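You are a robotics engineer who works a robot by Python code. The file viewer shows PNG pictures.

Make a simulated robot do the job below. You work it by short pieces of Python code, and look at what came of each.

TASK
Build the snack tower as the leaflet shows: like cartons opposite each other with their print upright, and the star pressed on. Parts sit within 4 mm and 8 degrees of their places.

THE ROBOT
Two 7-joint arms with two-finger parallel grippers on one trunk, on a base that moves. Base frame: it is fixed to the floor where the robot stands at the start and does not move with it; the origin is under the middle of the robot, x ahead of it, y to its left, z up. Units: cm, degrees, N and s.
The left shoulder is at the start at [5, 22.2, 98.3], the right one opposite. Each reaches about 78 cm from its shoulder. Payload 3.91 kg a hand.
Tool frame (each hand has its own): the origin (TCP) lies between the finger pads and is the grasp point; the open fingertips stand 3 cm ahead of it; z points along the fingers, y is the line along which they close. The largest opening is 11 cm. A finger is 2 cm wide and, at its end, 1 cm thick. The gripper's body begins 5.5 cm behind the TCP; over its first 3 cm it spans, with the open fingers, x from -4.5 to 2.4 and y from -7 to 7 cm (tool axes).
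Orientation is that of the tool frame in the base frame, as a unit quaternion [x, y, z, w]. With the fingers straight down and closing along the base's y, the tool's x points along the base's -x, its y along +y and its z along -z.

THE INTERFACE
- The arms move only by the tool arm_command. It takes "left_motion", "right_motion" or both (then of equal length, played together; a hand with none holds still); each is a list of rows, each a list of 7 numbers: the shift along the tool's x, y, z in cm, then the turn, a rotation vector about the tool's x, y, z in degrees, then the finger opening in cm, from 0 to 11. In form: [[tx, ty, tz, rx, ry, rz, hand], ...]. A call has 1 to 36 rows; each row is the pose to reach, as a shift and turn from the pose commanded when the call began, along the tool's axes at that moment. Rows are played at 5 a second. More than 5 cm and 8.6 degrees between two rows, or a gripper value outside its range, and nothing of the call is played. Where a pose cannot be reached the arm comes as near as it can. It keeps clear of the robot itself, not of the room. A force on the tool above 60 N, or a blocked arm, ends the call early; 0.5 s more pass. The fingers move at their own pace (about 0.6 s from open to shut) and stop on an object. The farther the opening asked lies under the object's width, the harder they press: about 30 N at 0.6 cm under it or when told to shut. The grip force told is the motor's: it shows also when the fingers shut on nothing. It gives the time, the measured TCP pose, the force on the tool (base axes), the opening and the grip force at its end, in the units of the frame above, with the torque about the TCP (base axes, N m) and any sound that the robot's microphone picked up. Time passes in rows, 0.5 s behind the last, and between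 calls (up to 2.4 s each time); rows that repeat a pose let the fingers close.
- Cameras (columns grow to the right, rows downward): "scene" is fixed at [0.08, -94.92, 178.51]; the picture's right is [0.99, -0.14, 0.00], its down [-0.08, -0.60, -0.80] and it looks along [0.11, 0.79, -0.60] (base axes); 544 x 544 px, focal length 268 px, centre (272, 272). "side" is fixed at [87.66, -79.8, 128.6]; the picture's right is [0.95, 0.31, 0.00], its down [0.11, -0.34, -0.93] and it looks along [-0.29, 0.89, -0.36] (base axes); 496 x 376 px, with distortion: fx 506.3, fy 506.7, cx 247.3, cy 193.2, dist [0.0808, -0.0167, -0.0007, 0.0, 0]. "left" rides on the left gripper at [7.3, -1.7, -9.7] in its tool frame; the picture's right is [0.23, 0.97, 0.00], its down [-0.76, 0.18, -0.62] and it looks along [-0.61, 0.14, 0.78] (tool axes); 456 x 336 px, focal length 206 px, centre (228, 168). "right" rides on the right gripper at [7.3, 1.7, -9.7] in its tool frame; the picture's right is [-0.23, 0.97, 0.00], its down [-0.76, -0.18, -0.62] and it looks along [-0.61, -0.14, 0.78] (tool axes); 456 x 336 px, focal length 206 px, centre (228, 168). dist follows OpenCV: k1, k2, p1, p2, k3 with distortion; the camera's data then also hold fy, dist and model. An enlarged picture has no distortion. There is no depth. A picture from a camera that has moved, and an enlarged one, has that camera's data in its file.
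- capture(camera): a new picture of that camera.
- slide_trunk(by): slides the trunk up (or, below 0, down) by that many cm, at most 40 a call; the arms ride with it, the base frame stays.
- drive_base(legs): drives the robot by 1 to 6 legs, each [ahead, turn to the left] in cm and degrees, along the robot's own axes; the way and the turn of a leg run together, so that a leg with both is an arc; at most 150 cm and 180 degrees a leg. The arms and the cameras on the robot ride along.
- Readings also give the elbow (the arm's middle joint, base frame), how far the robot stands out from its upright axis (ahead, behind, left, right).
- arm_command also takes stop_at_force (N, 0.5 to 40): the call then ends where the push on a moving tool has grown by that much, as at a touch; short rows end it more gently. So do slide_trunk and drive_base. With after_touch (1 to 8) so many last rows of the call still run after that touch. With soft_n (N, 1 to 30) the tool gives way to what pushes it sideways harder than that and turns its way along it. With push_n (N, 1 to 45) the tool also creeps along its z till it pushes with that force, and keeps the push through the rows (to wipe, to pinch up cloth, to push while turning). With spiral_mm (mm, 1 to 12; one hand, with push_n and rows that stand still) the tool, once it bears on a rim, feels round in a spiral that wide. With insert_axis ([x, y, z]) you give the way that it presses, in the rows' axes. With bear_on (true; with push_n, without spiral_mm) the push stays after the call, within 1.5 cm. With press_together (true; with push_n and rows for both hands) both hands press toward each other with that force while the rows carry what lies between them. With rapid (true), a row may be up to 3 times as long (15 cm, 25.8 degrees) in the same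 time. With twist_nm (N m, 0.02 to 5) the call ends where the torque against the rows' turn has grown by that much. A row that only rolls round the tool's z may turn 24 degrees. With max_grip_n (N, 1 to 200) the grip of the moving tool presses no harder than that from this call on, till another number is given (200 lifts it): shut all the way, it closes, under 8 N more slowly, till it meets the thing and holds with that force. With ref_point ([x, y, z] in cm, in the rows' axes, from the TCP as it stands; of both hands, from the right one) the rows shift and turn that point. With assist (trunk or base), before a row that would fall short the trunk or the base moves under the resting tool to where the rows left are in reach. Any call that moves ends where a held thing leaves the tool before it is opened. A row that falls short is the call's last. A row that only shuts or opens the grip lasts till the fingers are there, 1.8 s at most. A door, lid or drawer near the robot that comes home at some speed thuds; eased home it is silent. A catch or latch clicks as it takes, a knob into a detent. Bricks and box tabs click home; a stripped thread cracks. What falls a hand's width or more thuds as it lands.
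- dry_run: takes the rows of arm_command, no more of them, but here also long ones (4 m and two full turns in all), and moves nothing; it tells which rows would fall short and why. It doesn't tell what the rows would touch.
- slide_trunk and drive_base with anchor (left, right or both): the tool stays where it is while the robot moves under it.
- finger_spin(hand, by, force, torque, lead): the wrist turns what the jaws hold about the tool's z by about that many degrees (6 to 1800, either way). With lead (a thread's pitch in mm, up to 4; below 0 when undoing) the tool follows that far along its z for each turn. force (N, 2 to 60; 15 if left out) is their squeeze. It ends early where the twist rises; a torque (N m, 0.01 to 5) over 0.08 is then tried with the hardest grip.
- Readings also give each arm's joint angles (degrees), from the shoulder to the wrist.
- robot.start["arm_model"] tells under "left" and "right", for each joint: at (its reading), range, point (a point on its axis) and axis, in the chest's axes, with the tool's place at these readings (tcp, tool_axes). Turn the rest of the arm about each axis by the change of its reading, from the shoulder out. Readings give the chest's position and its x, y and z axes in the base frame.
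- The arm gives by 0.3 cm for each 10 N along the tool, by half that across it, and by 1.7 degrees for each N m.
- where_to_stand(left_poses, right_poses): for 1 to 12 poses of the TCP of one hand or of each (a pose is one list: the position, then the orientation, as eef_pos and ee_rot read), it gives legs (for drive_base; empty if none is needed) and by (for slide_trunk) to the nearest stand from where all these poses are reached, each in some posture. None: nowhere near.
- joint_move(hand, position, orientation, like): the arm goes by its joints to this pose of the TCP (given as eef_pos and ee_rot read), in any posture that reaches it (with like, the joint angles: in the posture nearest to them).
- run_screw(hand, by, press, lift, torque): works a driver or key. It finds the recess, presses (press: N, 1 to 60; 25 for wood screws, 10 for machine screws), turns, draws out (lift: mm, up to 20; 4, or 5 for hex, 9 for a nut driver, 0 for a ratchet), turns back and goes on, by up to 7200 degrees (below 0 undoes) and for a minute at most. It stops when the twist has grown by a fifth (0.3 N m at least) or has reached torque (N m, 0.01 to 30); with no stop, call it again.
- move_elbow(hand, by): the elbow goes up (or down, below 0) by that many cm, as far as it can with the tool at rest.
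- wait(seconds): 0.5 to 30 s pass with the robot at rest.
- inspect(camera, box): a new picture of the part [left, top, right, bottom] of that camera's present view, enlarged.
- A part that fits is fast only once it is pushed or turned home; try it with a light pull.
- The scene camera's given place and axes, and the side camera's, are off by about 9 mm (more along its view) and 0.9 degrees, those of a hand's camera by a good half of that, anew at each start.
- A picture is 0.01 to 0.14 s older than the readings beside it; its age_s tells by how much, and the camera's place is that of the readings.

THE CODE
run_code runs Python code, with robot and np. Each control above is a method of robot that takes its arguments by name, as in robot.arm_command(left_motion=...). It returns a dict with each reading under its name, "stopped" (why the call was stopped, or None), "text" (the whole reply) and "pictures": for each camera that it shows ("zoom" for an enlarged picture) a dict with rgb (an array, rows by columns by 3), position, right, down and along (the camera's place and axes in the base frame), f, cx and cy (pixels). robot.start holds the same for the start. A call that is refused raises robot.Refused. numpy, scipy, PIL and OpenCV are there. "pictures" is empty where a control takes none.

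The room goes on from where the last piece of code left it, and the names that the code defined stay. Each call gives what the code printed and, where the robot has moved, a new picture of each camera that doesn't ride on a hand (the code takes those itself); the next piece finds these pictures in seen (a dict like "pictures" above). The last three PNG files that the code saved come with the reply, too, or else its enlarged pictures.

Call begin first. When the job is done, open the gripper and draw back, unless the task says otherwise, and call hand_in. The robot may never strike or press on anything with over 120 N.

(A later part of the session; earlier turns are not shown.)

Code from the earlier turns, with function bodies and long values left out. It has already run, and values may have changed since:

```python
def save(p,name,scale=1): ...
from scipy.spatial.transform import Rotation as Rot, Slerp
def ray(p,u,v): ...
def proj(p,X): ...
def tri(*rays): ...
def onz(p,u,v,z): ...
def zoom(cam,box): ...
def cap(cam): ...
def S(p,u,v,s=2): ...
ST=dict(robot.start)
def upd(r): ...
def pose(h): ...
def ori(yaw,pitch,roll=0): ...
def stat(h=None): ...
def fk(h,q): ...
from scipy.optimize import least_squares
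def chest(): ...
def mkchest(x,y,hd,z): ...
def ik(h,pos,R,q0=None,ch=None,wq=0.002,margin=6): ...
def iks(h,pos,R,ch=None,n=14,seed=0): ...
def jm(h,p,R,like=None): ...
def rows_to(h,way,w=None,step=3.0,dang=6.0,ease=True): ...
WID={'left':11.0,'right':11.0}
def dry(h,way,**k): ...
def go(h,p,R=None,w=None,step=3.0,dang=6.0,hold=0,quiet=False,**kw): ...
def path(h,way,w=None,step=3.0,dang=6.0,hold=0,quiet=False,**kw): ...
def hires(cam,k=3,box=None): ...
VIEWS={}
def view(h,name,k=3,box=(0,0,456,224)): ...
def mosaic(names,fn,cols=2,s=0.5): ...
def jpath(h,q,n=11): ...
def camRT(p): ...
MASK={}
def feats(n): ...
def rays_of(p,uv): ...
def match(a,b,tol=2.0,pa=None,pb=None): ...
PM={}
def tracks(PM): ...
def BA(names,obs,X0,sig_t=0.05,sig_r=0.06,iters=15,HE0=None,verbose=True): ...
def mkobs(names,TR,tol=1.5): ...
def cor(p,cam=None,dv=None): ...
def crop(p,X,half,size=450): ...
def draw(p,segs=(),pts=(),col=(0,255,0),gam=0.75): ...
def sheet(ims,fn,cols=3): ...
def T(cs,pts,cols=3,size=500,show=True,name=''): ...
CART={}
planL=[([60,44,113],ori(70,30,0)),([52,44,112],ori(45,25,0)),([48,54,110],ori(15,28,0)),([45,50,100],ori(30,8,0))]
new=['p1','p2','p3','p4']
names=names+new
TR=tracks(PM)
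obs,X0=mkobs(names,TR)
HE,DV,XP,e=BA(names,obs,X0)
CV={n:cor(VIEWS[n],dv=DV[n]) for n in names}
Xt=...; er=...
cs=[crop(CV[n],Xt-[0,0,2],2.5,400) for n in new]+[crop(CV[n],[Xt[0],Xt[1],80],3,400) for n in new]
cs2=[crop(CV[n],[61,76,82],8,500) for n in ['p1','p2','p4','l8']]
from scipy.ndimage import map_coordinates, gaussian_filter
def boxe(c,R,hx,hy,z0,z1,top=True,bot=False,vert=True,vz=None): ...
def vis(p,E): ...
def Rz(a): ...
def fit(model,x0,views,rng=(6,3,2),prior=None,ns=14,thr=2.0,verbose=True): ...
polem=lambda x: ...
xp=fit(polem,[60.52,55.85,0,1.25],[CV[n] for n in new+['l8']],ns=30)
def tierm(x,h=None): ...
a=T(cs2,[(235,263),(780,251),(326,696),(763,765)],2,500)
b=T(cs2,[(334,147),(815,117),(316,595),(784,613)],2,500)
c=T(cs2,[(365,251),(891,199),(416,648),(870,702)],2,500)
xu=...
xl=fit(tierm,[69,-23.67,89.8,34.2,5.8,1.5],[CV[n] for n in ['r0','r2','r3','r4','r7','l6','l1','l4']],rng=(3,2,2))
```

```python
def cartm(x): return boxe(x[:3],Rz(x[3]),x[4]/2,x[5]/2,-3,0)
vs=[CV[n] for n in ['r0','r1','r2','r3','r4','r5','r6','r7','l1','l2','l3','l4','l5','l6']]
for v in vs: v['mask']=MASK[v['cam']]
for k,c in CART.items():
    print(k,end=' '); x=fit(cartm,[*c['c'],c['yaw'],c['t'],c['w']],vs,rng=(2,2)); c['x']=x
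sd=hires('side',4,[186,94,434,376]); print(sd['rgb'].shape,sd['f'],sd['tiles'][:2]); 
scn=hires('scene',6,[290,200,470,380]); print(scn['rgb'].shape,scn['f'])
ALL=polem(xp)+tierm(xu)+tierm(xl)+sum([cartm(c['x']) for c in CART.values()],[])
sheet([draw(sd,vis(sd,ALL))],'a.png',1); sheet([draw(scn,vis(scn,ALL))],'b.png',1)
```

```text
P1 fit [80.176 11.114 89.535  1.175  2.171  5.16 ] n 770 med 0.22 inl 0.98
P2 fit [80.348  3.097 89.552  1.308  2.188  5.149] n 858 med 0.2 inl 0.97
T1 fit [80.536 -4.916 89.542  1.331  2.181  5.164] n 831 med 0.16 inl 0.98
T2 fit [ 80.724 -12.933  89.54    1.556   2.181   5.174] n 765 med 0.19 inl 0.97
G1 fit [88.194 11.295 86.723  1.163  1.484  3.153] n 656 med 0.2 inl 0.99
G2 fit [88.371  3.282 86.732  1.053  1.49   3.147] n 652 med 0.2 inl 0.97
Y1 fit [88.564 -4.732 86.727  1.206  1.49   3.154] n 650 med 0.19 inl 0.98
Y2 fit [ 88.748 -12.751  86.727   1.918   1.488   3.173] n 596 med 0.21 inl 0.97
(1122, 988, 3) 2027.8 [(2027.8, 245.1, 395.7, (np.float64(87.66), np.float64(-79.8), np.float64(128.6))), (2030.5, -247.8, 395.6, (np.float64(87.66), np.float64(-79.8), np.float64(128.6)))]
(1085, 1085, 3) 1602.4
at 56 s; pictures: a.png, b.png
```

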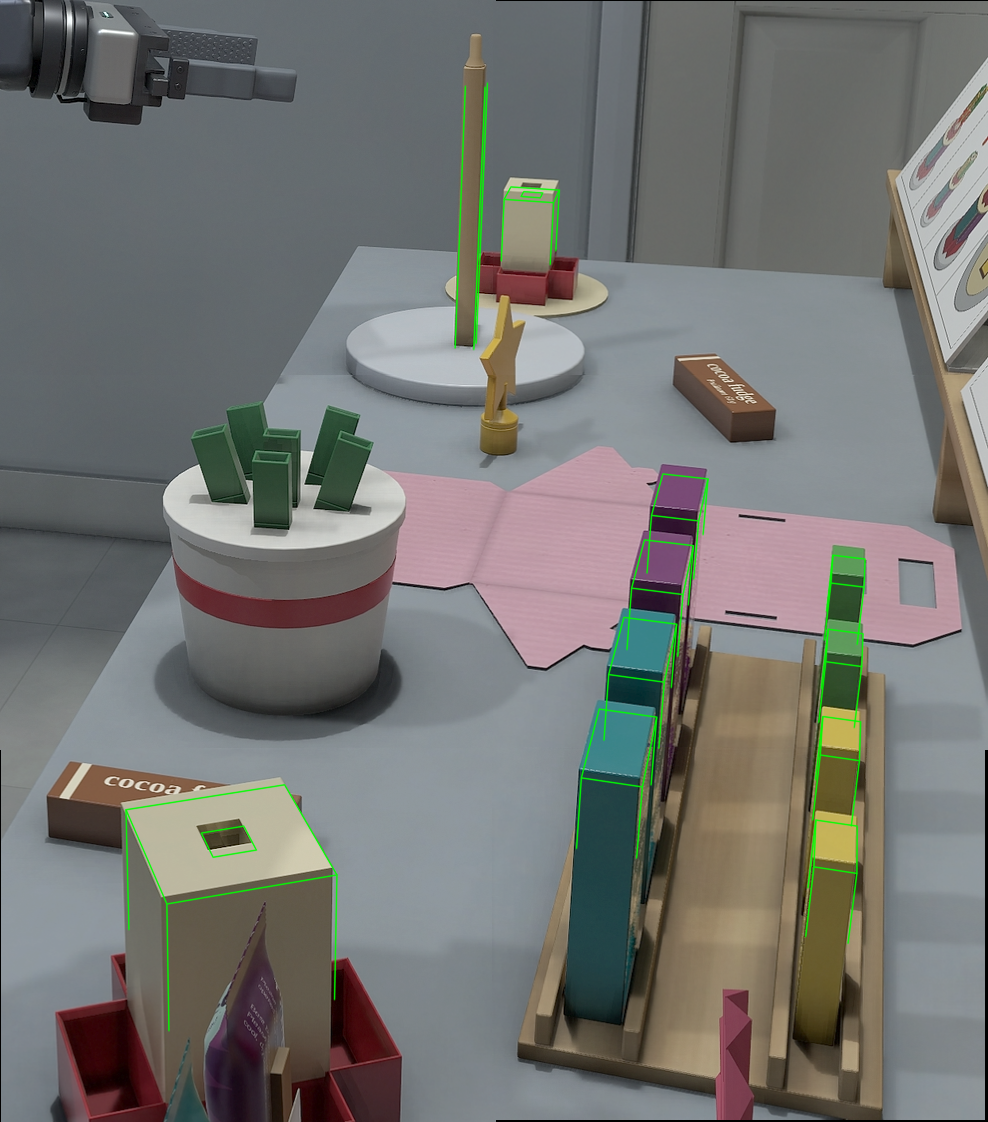

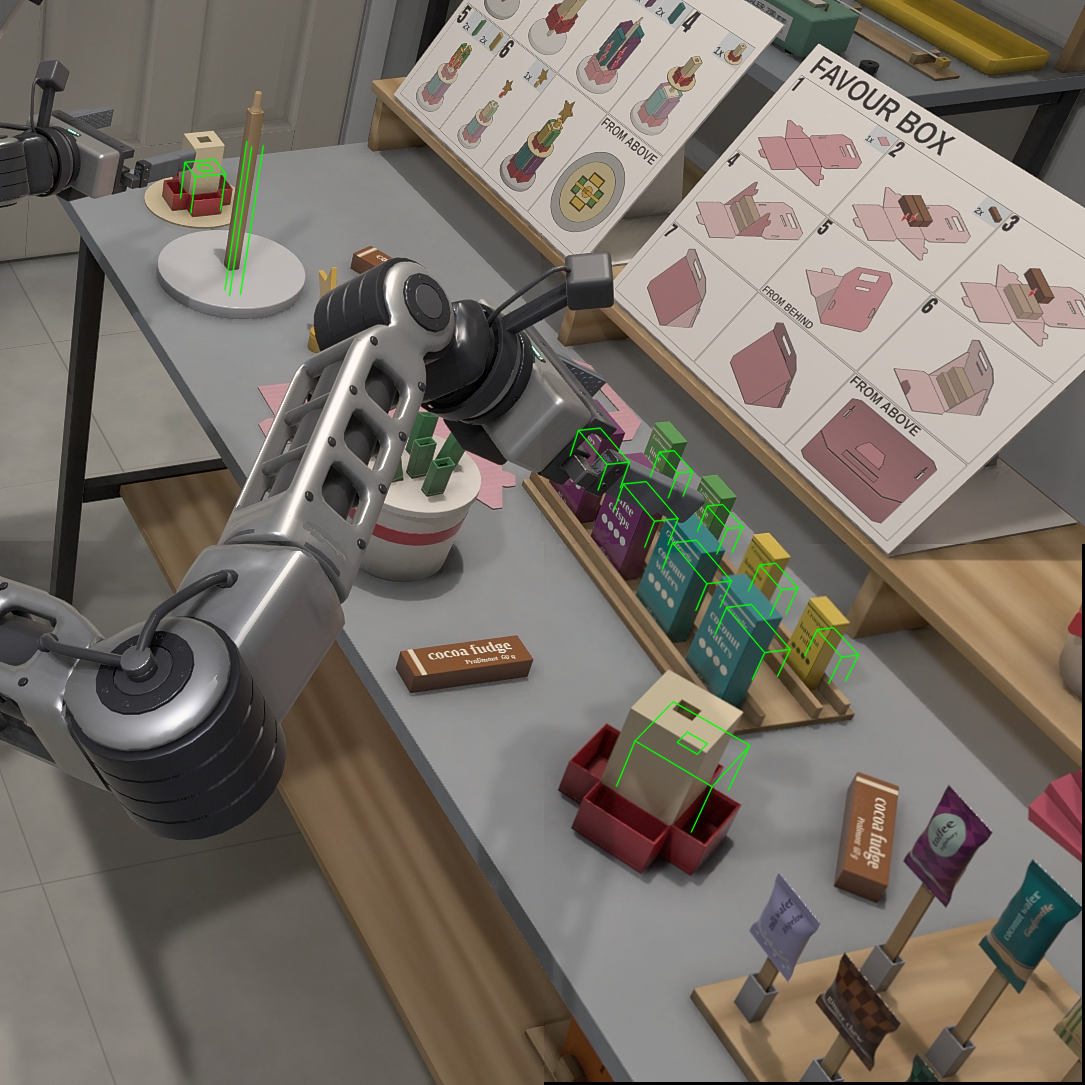

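```python
def camfit(p,E,d0,rng):
    R,t=camRT(p)
    def model(d):
        R2=R@Rot.from_rotvec(np.radians(d[3:])).as_matrix(); t2=t+R@d[:3]; Q=R@R2.T
        return [(Q@(a-t2)+t,Q@(b-t2)+t,None if n is None else [Q@x for x in n]) for a,b,n in E]
    return fit(model,d0,[p],rng=rng,prior=[1,1,1.5,1,1,1])
HE['side']=camfit(sd,ALL,[0,0,0,-0.24,0.03,0],(5,3,2,2))
E2=polem(xp)+tierm(xu)+tierm(xl)+sum([cartm(CART[k]['x']) for k in ['T2','G1','Y1','Y2']],[])
HE['scene']=camfit(scn,E2,[0,0,0,-1.0,0.15,0],(6,4,3,2,2))
a,b=cor(sd),cor(scn)
sheet([draw(a,vis(a,ALL)),draw(b,vis(b,ALL))],'a.png',2)
st=tri(ray(a,498,447),ray(CV['p3'],501/.6,(718-403)/.6),ray(CV['p4'],(1352-821)/.6,(768-403)/.6)); print('star',st)
print('table edge',onz(a,357,246,78),onz(a,60,740,78),onz(b,545,975,78))
```

```text
fit [ 0.338  0.148  0.445 -0.161 -0.103  0.214] n 816 med 0.25 inl 0.93
fit [-1.294 -0.436 -1.155 -1.162  0.358  0.094] n 394 med 0.24 inl 0.97
star (array([66.193, 40.513, 78.366]), [0.19, 0.13, 0.23])
table edge [45.667 81.663 78.   ] [53.143 -1.424 78.   ] [ 54.748 -36.421  78.   ]
at 56 s; pictures: none, as the robot has not moved
```

View /workdir/runs/start0/a.png

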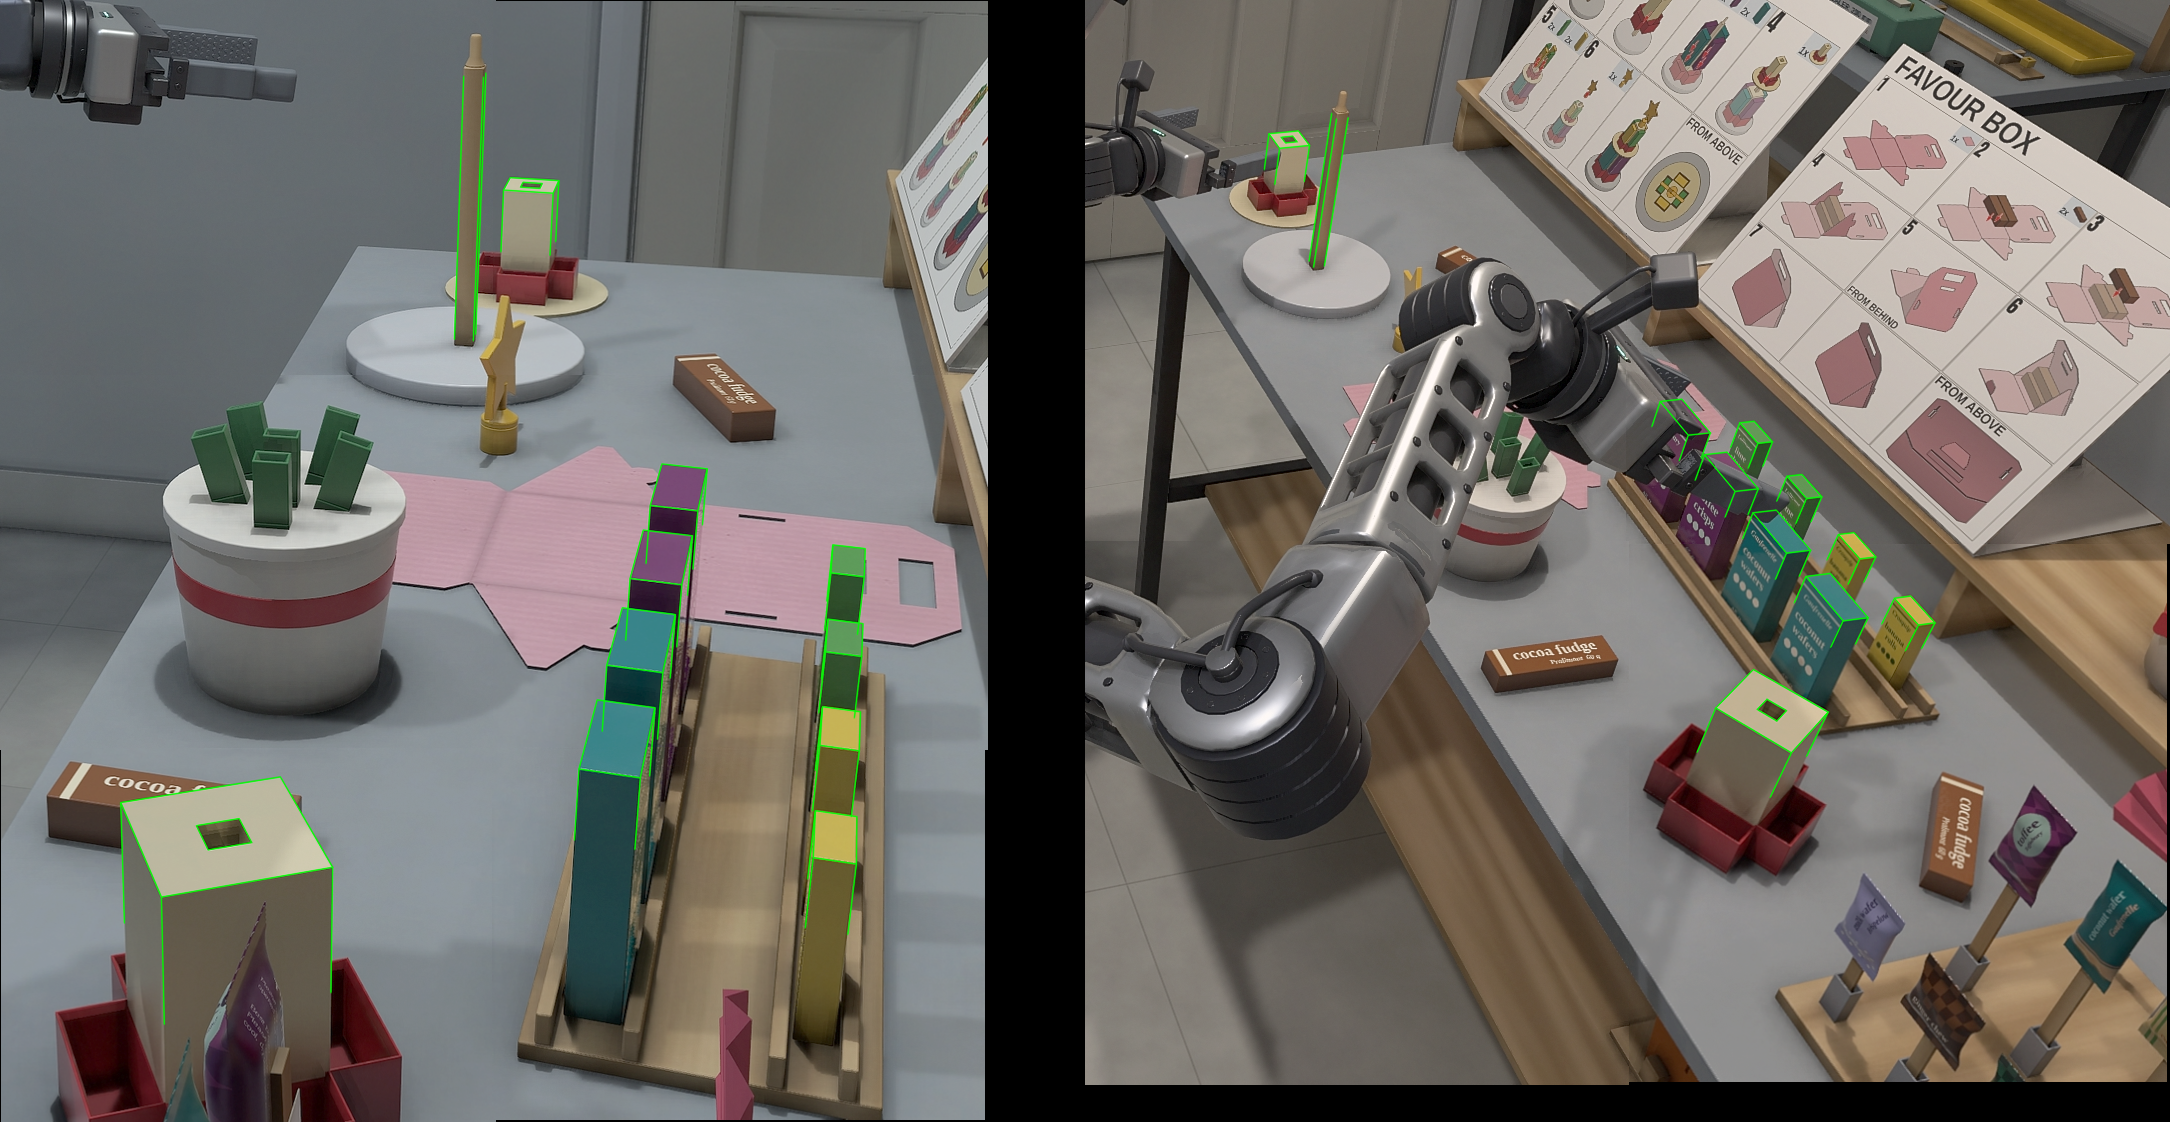

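```python
def pockets(c,yaw,core,depth,wid,zr,wall=0.12,which=range(4),R0=None):
    E=[]
    for k in which:
        R=(R0 or Rot.identity())*Rz(yaw+90*k); M=R.as_matrix(); P=lambda r,t,z:np.array(c)+M@np.array([r,t,z])
        r0,r1,w=core/2,core/2+depth,wid/2
        E+=[(P(r1,-w,zr),P(r1,w,zr),None),(P(r0+.3,w,zr),P(r1,w,zr),None),(P(r0+.3,-w,zr),P(r1,-w,zr),None)]
    return E
cs=[crop(CV[n],[69,-23.7,83],8,600) for n in ['r0','r2','r3','r4','r7','l6']]
E=pockets([xl[0],xl[1],0],xl[3],5.8,2.65,5.8,81.6)+pockets([xl[0],xl[1],0],xl[3],5.8,2.5,5.5,81.6)
sheet([draw(c,vis(c,E)) for c in cs],'a.png',3)
def cori(dirn,tilt):
    "wrist and camera lean out toward dirn"
    return ori(dirn+180,90-tilt,180)
PC=np.array([xp[0],xp[1],0]); PY=xp[2]
def rad(a): return np.array([np.cos(np.radians(a)),np.sin(np.radians(a)),0])
def best(h,p,R,ch,seeds):
    out=[]
    for s in seeds:
        q,e,pts=ik(h,p,R,s,ch,wq=0.0005,margin=8)
        if e<0.1: out.append((q,pts[3]))
    return out
seeds=[[100,45,-70,80,-70,80,-95],[100,45,-70,80,-70,80,60],[100,45,-70,80,-120,70,60]]
for bx,by,hd in [(20,32,10),(20,32,45),(15,55,10)]:
    ch=mkchest(bx,by,hd,112); print('stand',bx,by,hd)
    L={}
    if hd==10 and by<40:
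        for k in ['P1','T2','G1','Y2']: L[k]=(CART[k]['x'][:3]+[-1,0,0.5],cori(181,18))
    else:
        for d in range(4):
            for z in (91,110): L['d%d z%d'%(d,z)]=(PC+5.1*rad(PY+90*d)+[0,0,z],cori(PY+90*d,18))
        for z in (88,112): L['tier %d'%z]=(PC+[0,0,z],ori(PY,20))
    for k,(p,R) in L.items():
        o=best('right',p,R,ch,seeds); print('  ',k,[(q.round(0).tolist(),e.round(0).tolist()) for q,e in o[:1]])
```

```text
stand 20 32 10
   P1 [([87.0, 53.0, -93.0, 89.0, -105.0, 72.0, -133.0], [52.0, -8.0, 111.0])]
   T2 []
   G1 [([85.0, 39.0, -94.0, 59.0, -99.0, 66.0, -148.0], [56.0, -2.0, 110.0])]
   Y2 [([85.0, 41.0, -108.0, 15.0, -64.0, 64.0, 160.0], [55.0, -3.0, 109.0])]
stand 20 32 45
   d0 z91 [([86.0, 33.0, -90.0, 74.0, -75.0, 90.0, 82.0], [68.0, 28.0, 110.0])]
   d0 z110 [([109.0, 28.0, -91.0, 65.0, -60.0, 107.0, 84.0], [66.0, 29.0, 121.0])]
   d1 z91 [([93.0, 10.0, -101.0, 66.0, -82.0, 100.0, 5.0], [63.0, 38.0, 113.0])]
   d1 z110 [([123.0, 3.0, -119.0, 56.0, -51.0, 107.0, -6.0], [57.0, 38.0, 127.0])]
   d2 z91 [([92.0, 25.0, -98.0, 110.0, -105.0, 93.0, -54.0], [67.0, 32.0, 113.0])]
   d2 z110 [([115.0, 24.0, -88.0, 102.0, -81.0, 105.0, -63.0], [64.0, 30.0, 124.0])]
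   d3 z91 [([94.0, 54.0, -100.0, 118.0, -96.0, 65.0, -164.0], [69.0, 17.0, 113.0])]
   d3 z110 [([88.0, 44.0, -55.0, 109.0, -85.0, 105.0, -164.0], [69.0, 22.0, 112.0])]
   tier 88 [([12.0, -4.0, -42.0, 105.0, -64.0, -94.0, -117.0], [42.0, 28.0, 83.0])]
   tier 112 [([133.0, 10.0, -118.0, 114.0, -108.0, 107.0, 131.0], [58.0, 33.0, 131.0])]
stand 15 55 10
   d0 z91 [([92.0, 13.0, -101.0, 59.0, -68.0, 93.0, 50.0], [54.0, 34.0, 113.0])]
   d0 z110 [([118.0, 6.0, -116.0, 48.0, -43.0, 107.0, 44.0], [50.0, 37.0, 125.0])]
   d1 z91 [([94.0, 4.0, -101.0, 76.0, -88.0, 98.0, -14.0], [53.0, 39.0, 114.0])]
   d1 z110 [([121.0, 1.0, -105.0, 66.0, -64.0, 107.0, -24.0], [49.0, 40.0, 127.0])]
   d2 z91 [([91.0, 29.0, -97.0, 119.0, -110.0, 86.0, -83.0], [53.0, 26.0, 112.0])]
   d2 z110 [([113.0, 27.0, -83.0, 110.0, -83.0, 99.0, -92.0], [51.0, 27.0, 123.0])]
   d3 z91 [([88.0, 45.0, -92.0, 104.0, -85.0, 70.0, 153.0], [49.0, 19.0, 111.0])]
   d3 z110 [([118.0, 41.0, -98.0, 95.0, -59.0, 83.0, 151.0], [48.0, 20.0, 123.0])]
   tier 88 [([39.0, 26.0, -77.0, 120.0, -26.0, -93.0, -100.0], [43.0, 26.0, 91.0])]
   tier 112 [([103.0, 27.0, -87.0, 130.0, -144.0, 107.0, 97.0], [52.0, 27.0, 118.0])]
at 56 s; pictures: a.png
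```

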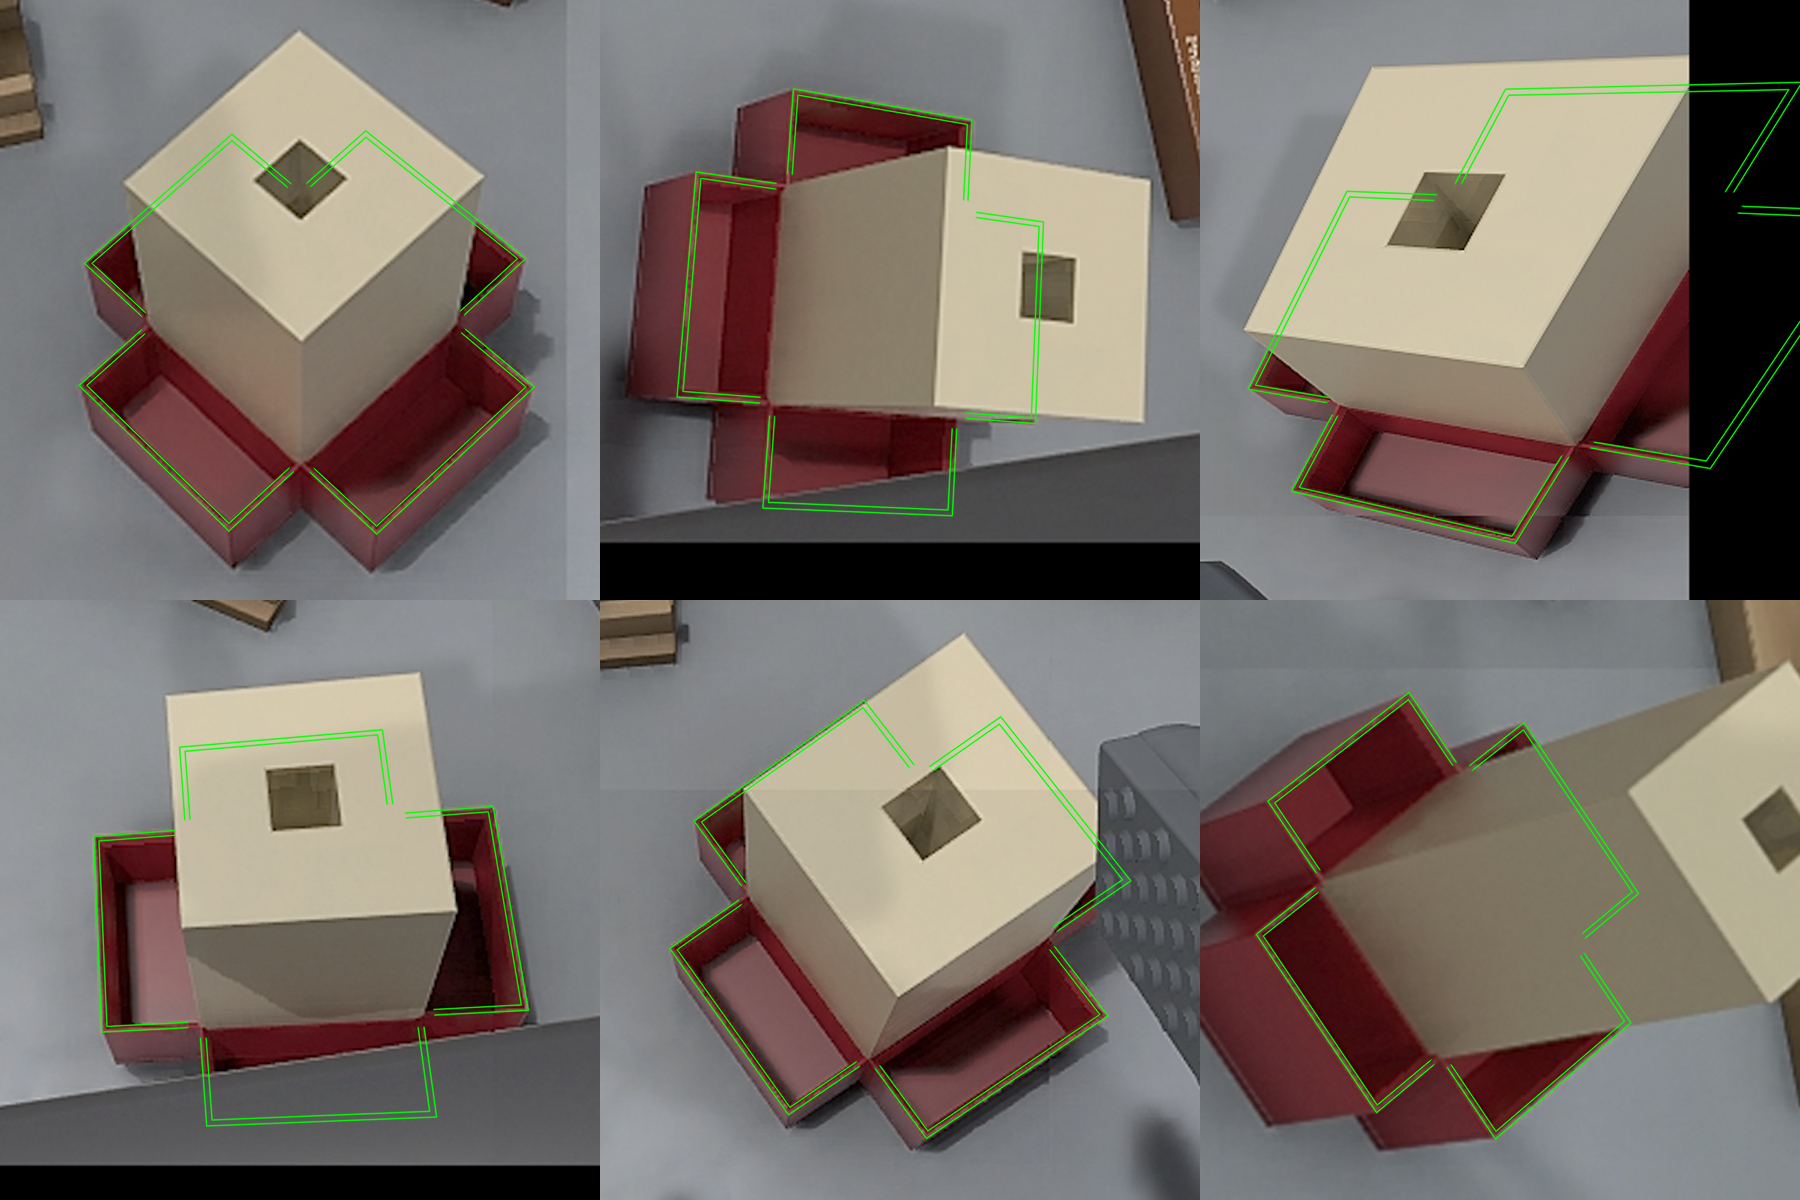

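```python
Rg=ori(xl[3],20); pg=np.array([xl[0],xl[1],86.8]); zg=Rg.apply([0,0,1])
way=[(pg-12*zg+[0,0,12],Rg),(pg-10*zg,Rg),(pg,Rg),(pg+[0,0,25],Rg)]
print(dry('right',way))
def chain(h,way,q=None,ch=None,pr=True):
    q=ST[h+'_joint angles'] if q is None else q; out=[]
    for p,R in way:
        q,e,pts=ik(h,p,R,q,ch,margin=3); out.append((q,e,pts))
        if pr: print(q.round(0),round(e,2),'elb',pts[3].round(0),'wr',pts[5].round(0))
    return out
o=chain('right',way)
for st_ in [(0,70,0,110),(0,70,0,104),(0,60,20,108),(2,80,0,106),(5,50,30,106)]:
    print(st_); chain('right',[(PC+[0,0,z],ori(PY,20)) for z in (112,100,88)],[100,45,-80,100,-130,70,65],mkchest(*st_))
```

```text
every row is in reach
[ 79.  69. -77.  92. -68.  25. -28.] 0.01 elb [ 18. -49. 108.] wr [ 45. -40. 109.]
[ 55.  60. -66.  83. -58.  18. -51.] 0.0 elb [ 19. -47. 101.] wr [ 46. -39.  97.]
[ 59.  39. -64.  58. -58.  22. -60.] 0.0 elb [ 26. -39.  98.] wr [ 54. -34.  93.]
[ 90.  45. -73.  67. -77.  38. -21.] 0.0 elb [ 28. -42. 111.] wr [ 54. -34. 118.]
(0, 70, 0, 110)
[  97.   41.  -83.  104. -144.   66.   68.] 0.0 elb [ 29.  30. 113.] wr [ 43.  54. 118.]
[ 102.   39. -112.  106. -161.   56.   96.] 0.02 elb [ 29.  30. 114.] wr [ 43.  54. 107.]
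[ 109.   17. -144.   97. -161.   53.  129.] 2.93 elb [ 33.  40. 118.] wr [44. 57. 97.]
(0, 70, 0, 104)
[ 104.   39.  -80.   99. -136.   68.   62.] 0.0 elb [ 29.  31. 110.] wr [ 43.  54. 118.]
[  90.   42.  -85.  106. -154.   64.   74.] 0.0 elb [ 28.  29. 104.] wr [ 43.  54. 106.]
[ 117.   21. -144.  102. -161.   51.  128.] 1.57 elb [ 31.  38. 116.] wr [43. 56. 96.]
(0, 60, 20, 108)
[ 101.   52.  -83.  115. -145.   85.   76.] 0.0 elb [ 38.  27. 112.] wr [ 43.  54. 118.]
[  93.   54.  -96.  119. -161.   79.   91.] 0.0 elb [ 38.  26. 109.] wr [ 43.  54. 106.]
[ 111.   32. -144.  111. -161.   72.  131.] 1.45 elb [ 41.  35. 116.] wr [43. 56. 96.]
(2, 80, 0, 106)
[ 101.   57.  -79.  107. -132.   60.   55.] 0.0 elb [ 24.  34. 110.] wr [ 43.  54. 118.]
[  85.   60.  -83.  112. -153.   52.   69.] 0.0 elb [ 23.  33. 105.] wr [ 43.  54. 106.]
[  21.   24.  -10.  107. -161.   53.   12.] 1.27 elb [19. 46. 81.] wr [43. 53. 95.]
(5, 50, 30, 106)
[ 107.   45.  -83.  119. -142.  104.   84.] 0.0 elb [ 49.  27. 113.] wr [ 43.  54. 118.]
[  94.   47.  -93.  125. -157.  101.   96.] 0.0 elb [ 49.  26. 107.] wr [ 43.  54. 106.]
[ 103.   36. -130.  120. -161.   93.  127.] 0.0 elb [ 50.  31. 110.] wr [43. 54. 94.]
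at 56 s; pictures: scene, side
```

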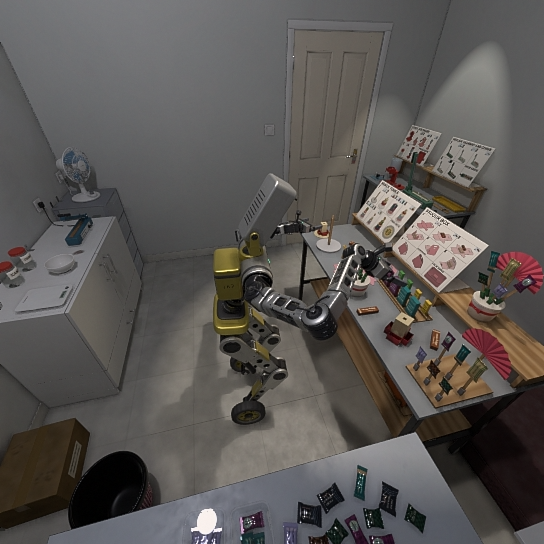

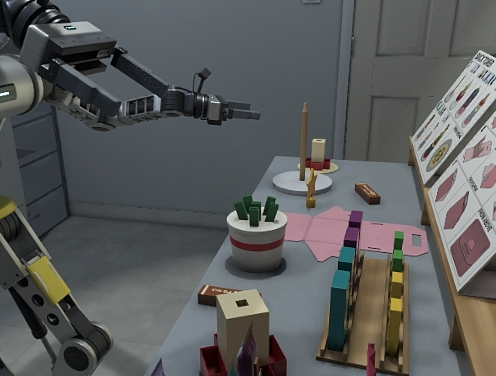

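```python
print('lavender holder',onz(b,752,1015,79),'top',tri(ray(b,780,877),ray(cor(cap('side'),'side'),160,359)))
print('toffee holder',onz(b,878,985,79),'board corner',onz(b,692,995,79),'fudge',onz(b,400,670,80),onz(b,530,660,80),onz(b,860,890,80))
print('pot',tri(ray(a,283,500),ray(b,420,480)))
go('left',[42,46,112],ori(20,25),quiet=True)
go('right',pg-13*zg+[0,0,12],Rg,w=9)
go('right',pg-9*zg,Rg,hold=2)
v=cor(view('right','t1')); x=fit(tierm,xl,[v],rng=(5,3,2),prior=[1,1,1,5,.001,.001])
sheet([draw(v,vis(v,tierm(xl)))],'a.png',1)
```

```text
lavender holder [ 67.012 -42.     79.   ] top (array([ 65.291, -40.109,  92.438]), [0.03, 0.03])
toffee holder [ 77.157 -41.074  79.   ] board corner [ 63.703 -39.959  79.   ] fudge [54.908 -8.276 80.   ] [66.345 -8.722 80.   ] [ 79.969 -34.157  80.   ]
pot (array([61.546,  7.116, 87.798]), [0.29, 0.29])
right at [ 59.   -30.41 103.26] err [0.14  0.152 0.014] [ 0.136 -0.266  0.224] F [-0.3, -0.8, 0.4] w 8.98 g 0.0 J [91.7, 70.4, -93.2, 92.7, -57.0, 21.7, -34.8] stop: None
["right joints allow a turn about the tool's z of: [260.0, -140.0]"]
right at [ 61.71 -28.54  89.81] err [-0.259 -0.089 -0.068] [ 0.137  0.402 -0.079] F [-0.2, -0.1, -0.2] w 8.98 g 0.1 J [63.6, 59.3, -77.9, 80.6, -43.9, 14.4, -60.9] stop: None
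["right joints allow a turn about the tool's z of: [320.0, -130.0]"]
fit [ 68.982 -23.797  89.816  34.171   5.813   1.519] n 128 med 0.24 inl 0.88
at 61 s; pictures: scene, side, a.png
```

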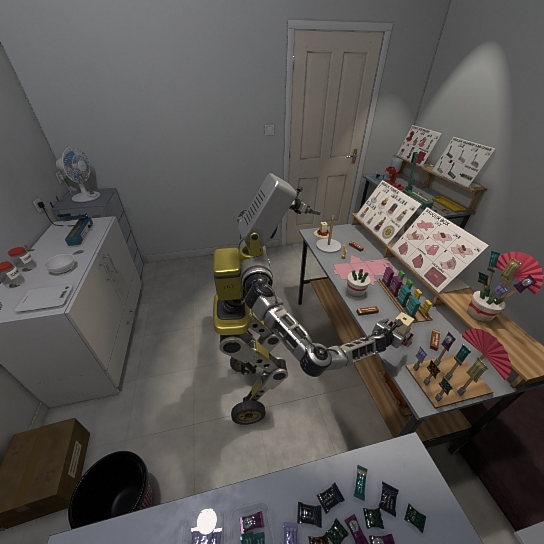

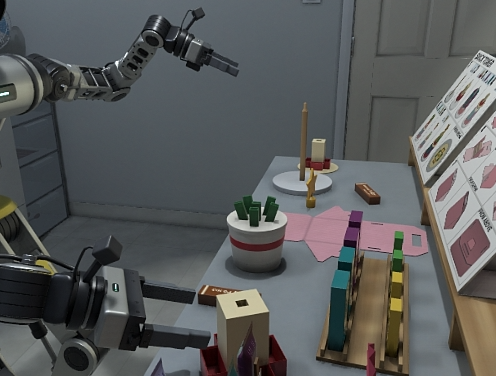

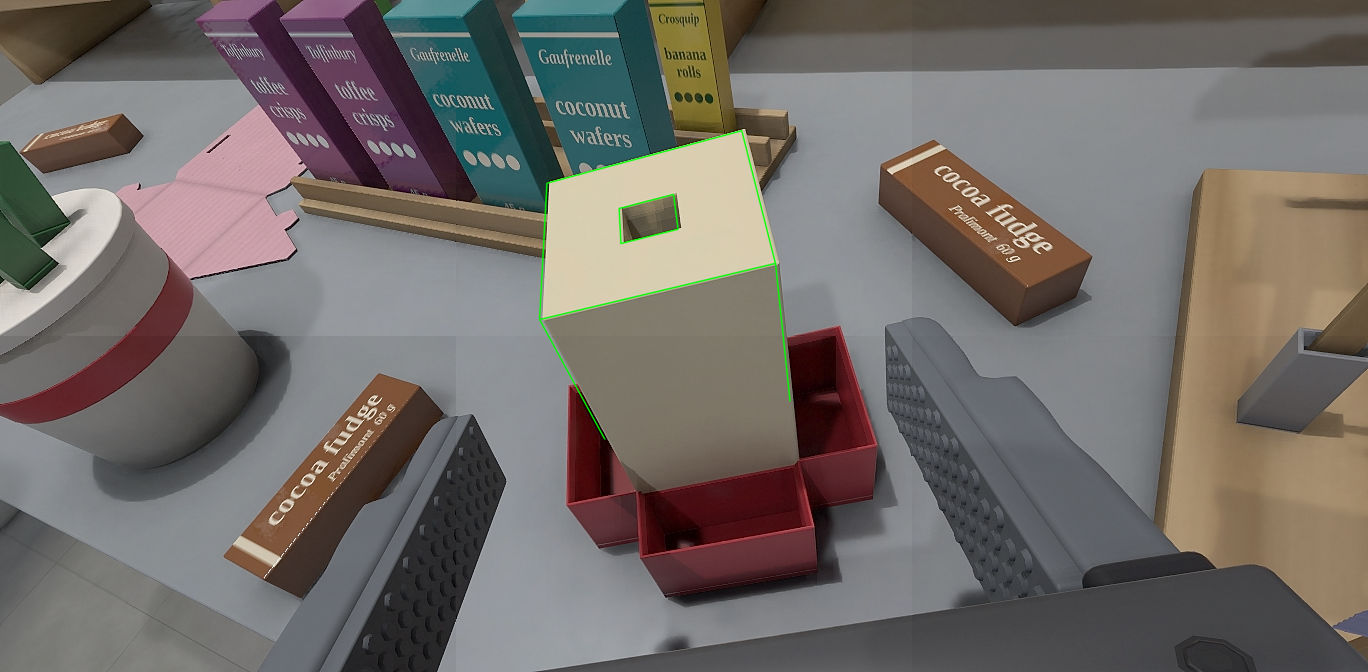

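```python
def err(h,p,R):
    P,Q=pose(h); return P-np.array(p), np.degrees((Q*R.inv()).as_rotvec())
def trim(h,p,R,n=3,tp=0.05,ta=0.2,pr=True):
    for i in range(n):
        e,a=err(h,p,R)
        if np.abs(e).max()<tp and np.abs(a).max()<ta: break
        go(h,p,R,hold=1,quiet=True)
        if pr: print('  trim',*err(h,p,R))
    print(h,'err',*err(h,p,R),'F',ST[h+'_ft_force'],'J',ST[h+'_joint angles'])
go('right',pg,Rg,step=1.5,hold=1)
trim('right',pg,Rg)
v=cor(view('right','t2')); x=fit(tierm,xl,[v],rng=(6,3,2),prior=[1,1,1,5,.001,.001])
sheet([draw(v,vis(v,tierm(xl)))],'a.png',1)
```

```text
right at [ 69.11 -23.69  86.75] err [ 0.145  0.009 -0.05 ] [ 0.188 -0.084 -0.117] F [-0.2, 1.0, 0.2] w 8.98 g 0.0 J [62.9, 39.3, -72.9, 56.8, -44.2, 19.1, -67.7] stop: None
["right joints allow a turn about the tool's z of: [310.0, -110.0]"]
  trim [-0.005  0.119  0.26 ] [-0.336 -0.009 -0.072]
  trim [ 0.095 -0.101 -0.22 ] [-0.001 -0.043  0.324]
  trim [-0.025  0.049  0.22 ] [ 0.079 -0.048 -0.207]
right err [-0.025  0.049  0.22 ] [ 0.079 -0.048 -0.207] F [-0.3, 0.9, -0.3] J [63.1, 40.1, -73.7, 58.1, -44.7, 18.2, -66.7]
fit [ 68.887 -23.751  89.859  33.943   5.813   1.521] n 133 med 0.03 inl 0.99
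at 64 s; pictures: scene, side, a.png
```

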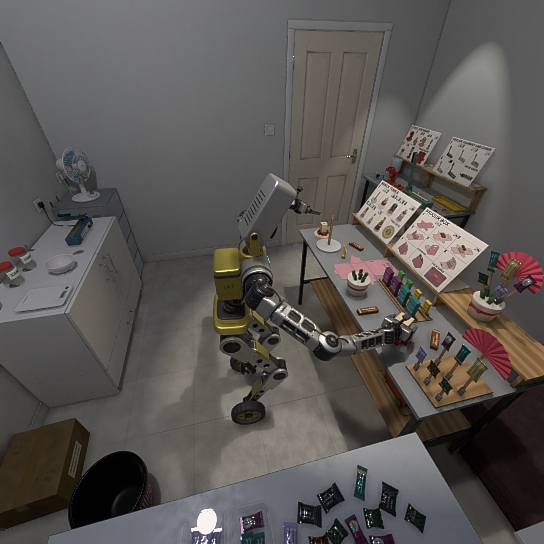

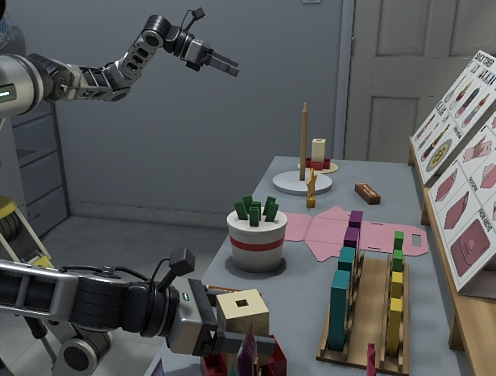

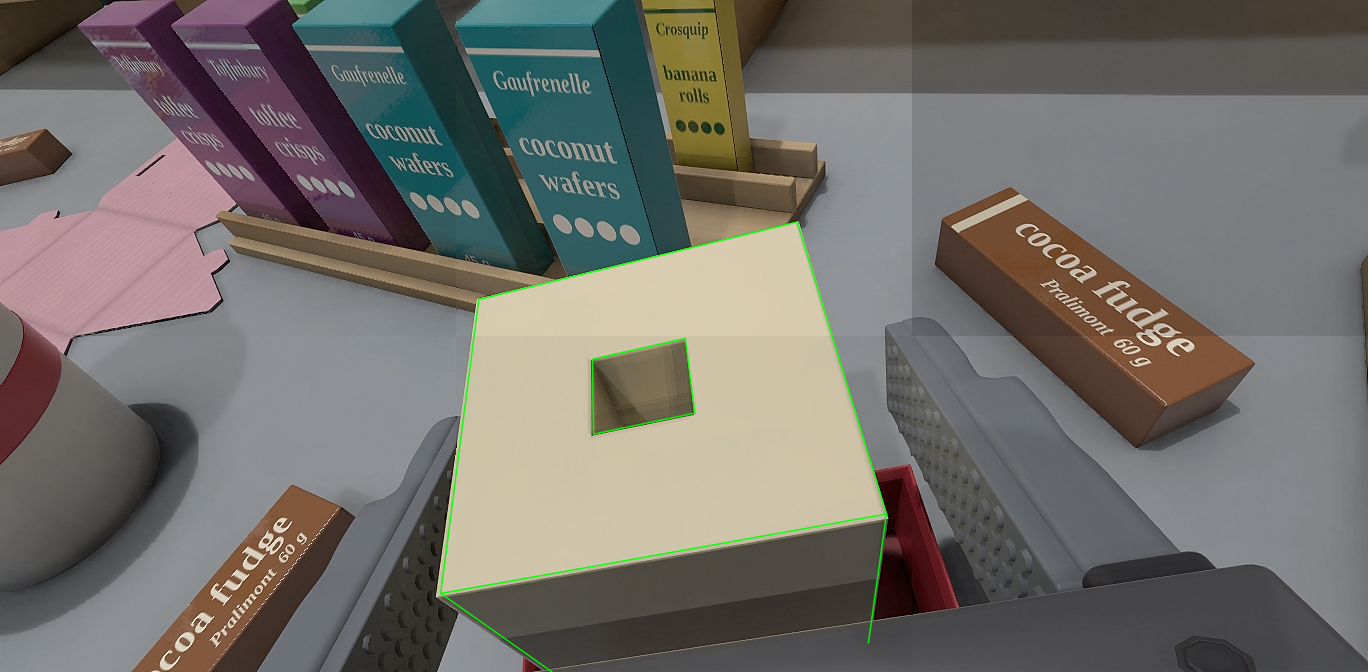

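```python
def grip(h,w,n=1,**kw):
    WID[h]=w
    r=upd(robot.arm_command(**{h+'_motion':[[0,0,0,0,0,0,float(w)]]*n},**kw))
    print(h,'grip w',ST[h+'_width'],'g',ST[h+'_gripper_force'],'F',ST[h+'_ft_force'],'p',ST[h+'_eef_pos'],r['stopped']); return r
def move(h,d,step=1.5,hold=0,**kw):
    "pure shift d (base axes) from the commanded pose"
    P,R=pose(h); d=np.array(d,float); n=max(1,int(np.ceil(np.linalg.norm(d)/step)))
    rows=[[*map(float,R.inv().apply(d*i/n)),0,0,0,float(WID[h])] for i in range(1,n+1)]; rows+=[rows[-1]]*hold
    r=upd(robot.arm_command(**{h+'_motion':rows},**kw))
    extra=[l for l in r['text'].split('\n') if not l.startswith(('time','left','right','trunk travel','robot x','stands out','chest '))]
    print(h,'at',np.array(ST[h+'_eef_pos']),'moved',pose(h)[0]-P,'F',ST[h+'_ft_force'],'w',ST[h+'_width'],'stop:',r['stopped'],extra or ''); return r
grip('right',0,6,max_grip_n=20)
move('right',[0,0,3],step=1,hold=2)
def tier6(x,core=5.8,hole=1.51):
    R=Rot.from_rotvec(np.radians([x[4],x[5],0]))*Rz(x[3])
    return boxe(x[:3],R,core/2,core/2,-3,0,vz=(-1.8,0))+boxe(x[:3],R,hole/2,hole/2,-5,0,vert=False)
v=cor(view('right','t3')); P,R=pose('right')
x0=np.r_[xl[:3]+P-pg-[0,0,.2],xl[3],0,0]
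x=fit(tier6,x0,[v],rng=(12,6,3,2))
sheet([draw(v,vis(v,tier6(x)))],'a.png',1)
```

```text
right grip w 5.78 g 18.2 F [0.8, 0.6, 0.7] p [68.96, -23.68, 86.97] None
right at [ 68.86 -23.56  89.88] moved [-0.1   0.12  2.91] F [-1.3, 0.5, -0.5] w 5.78 stop: None 
fit [ 68.962 -23.723  92.757  34.061   0.086  -0.117] n 139 med 0.18 inl 0.96
at 68 s; pictures: scene, side, a.png
```

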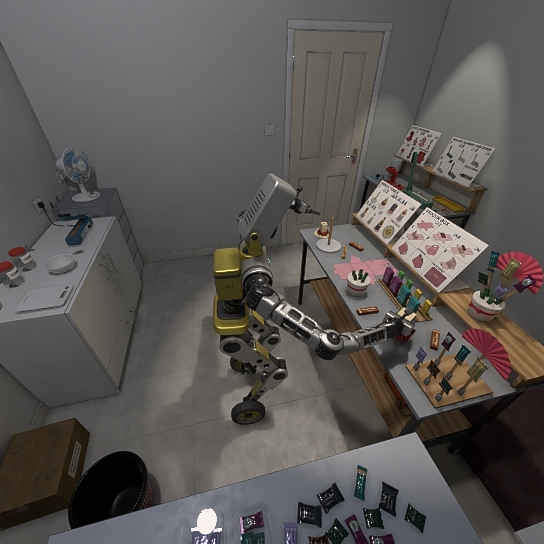

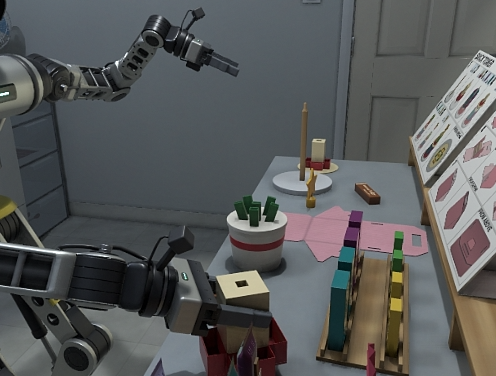

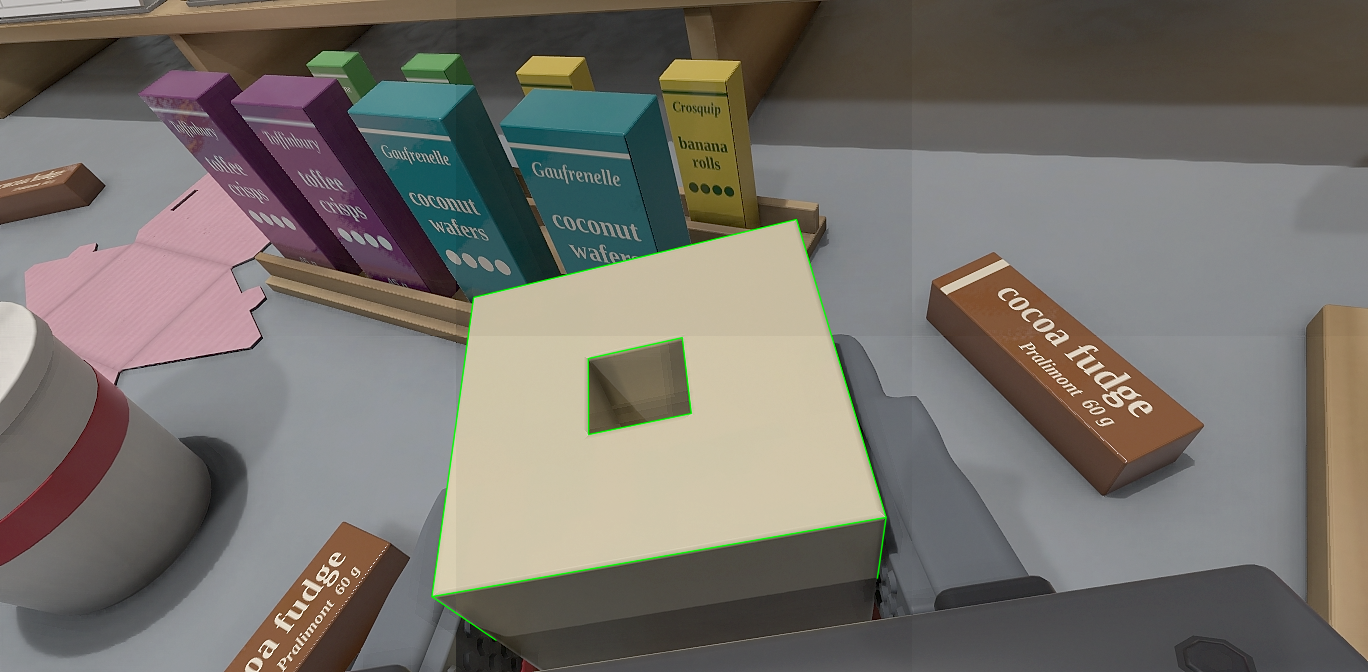

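```python
def intool(v):
    P,R=v['tcp']; q=dict(v)
    q.update(position=R.inv().apply(v['position']-P),right=R.inv().apply(v['right']),down=R.inv().apply(v['down']),along=R.inv().apply(v['along'])); return q
for n in ['r0','r1','r2','r3','t1','t2','t3']: print(n,intool(VIEWS[n])['position'],intool(VIEWS[n])['along'])
v0,v1=intool(cor(VIEWS['r0'])),intool(cor(VIEWS['t1']))
def ony(p,u,v,y):
    o,d=ray(p,u,v); return o+d*(y-o[1])/d[1]
print(ony(v0,934,314,5.5),ony(v1,885,323,4.49),ony(v0,432,421,-5.5),ony(v1,472,414,-4.49))
def R6(x): return Rot.from_rotvec(np.radians([x[4],x[5],0]))*Rz(x[3])
P,R=pose('right'); HOLD=(R.inv().apply(x[:3]-P),R.inv()*R6(x)); print(HOLD[0])
move('right',[0,0,14],step=2.5)
path('right',[([60,-22,112],ori(20,20)),([56,-18,118],ori(5,20))],step=2.5,dang=4)
```

```text
r0 [ 7.323  1.452 -9.63 ] [-0.604 -0.14   0.785]
r1 [ 7.4    1.76  -9.598] [-0.605 -0.141  0.783]
r2 [ 7.301  1.734 -9.64 ] [-0.606 -0.143  0.783]
r3 [ 7.387  1.72  -9.748] [-0.607 -0.141  0.782]
t1 [ 7.413  1.834 -9.638] [-0.605 -0.14   0.784]
t2 [ 7.274  1.632 -9.812] [-0.608 -0.139  0.782]
t3 [ 7.274  1.822 -9.705] [-0.606 -0.141  0.783]
[0.876 5.5   3.292] [1.743 4.49  1.716] [ 1.19  -5.5    2.705] [ 0.933 -4.49   3.289]
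[ 2.702  0.194 -0.987]
right at [ 69.12 -23.88  99.44] moved [ 0.26 -0.32  9.56] F [-0.3, -0.2, -1.2] w 3.41 stop: stopped in row 6 (right hand): the held thing left the tool; the commanded pose is now the measured one ['stopped in row 6 (right hand): the held thing left the tool; the commanded pose is now the measured one']
right at [ 55.81 -17.68 117.87] err [-0.19  0.32 -0.13] [-0.091  0.134  0.118] F [-0.6, 0.5, -0.4] w 0.0 g 20.4 J [145.1, 41.6, -130.0, 111.9, 54.7, -46.6, -94.7] stop: None
["right joints allow a turn about the tool's z of: [360.0, -90.0]"]
at 73 s; pictures: scene, side
```

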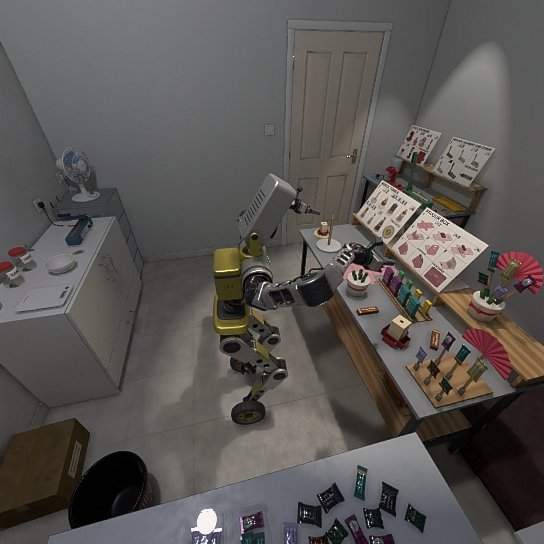

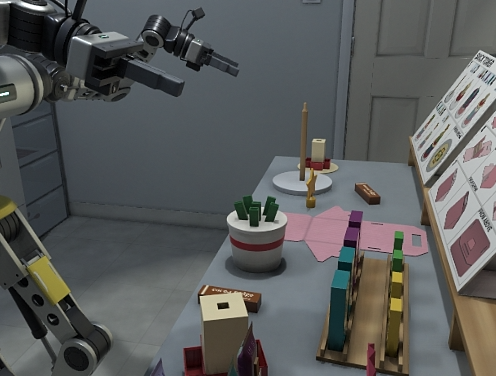

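```python
r=robot.capture(camera='right'); print(r.keys()); print(r['text'])
sd2=cor(hires('side',4,[124,188,434,376])); save(sd2,'a.png')
sc2=cor(hires('scene',6,[350,270,440,360])); save(sc2,'b.png',2)
v=cor(view('right','t4')); save(v,'c.png')
```

```text
dict_keys(['stopped', 'text', 'taken', 'pictures'])
taken
at 73 s; pictures: a.png, b.png, c.png
```

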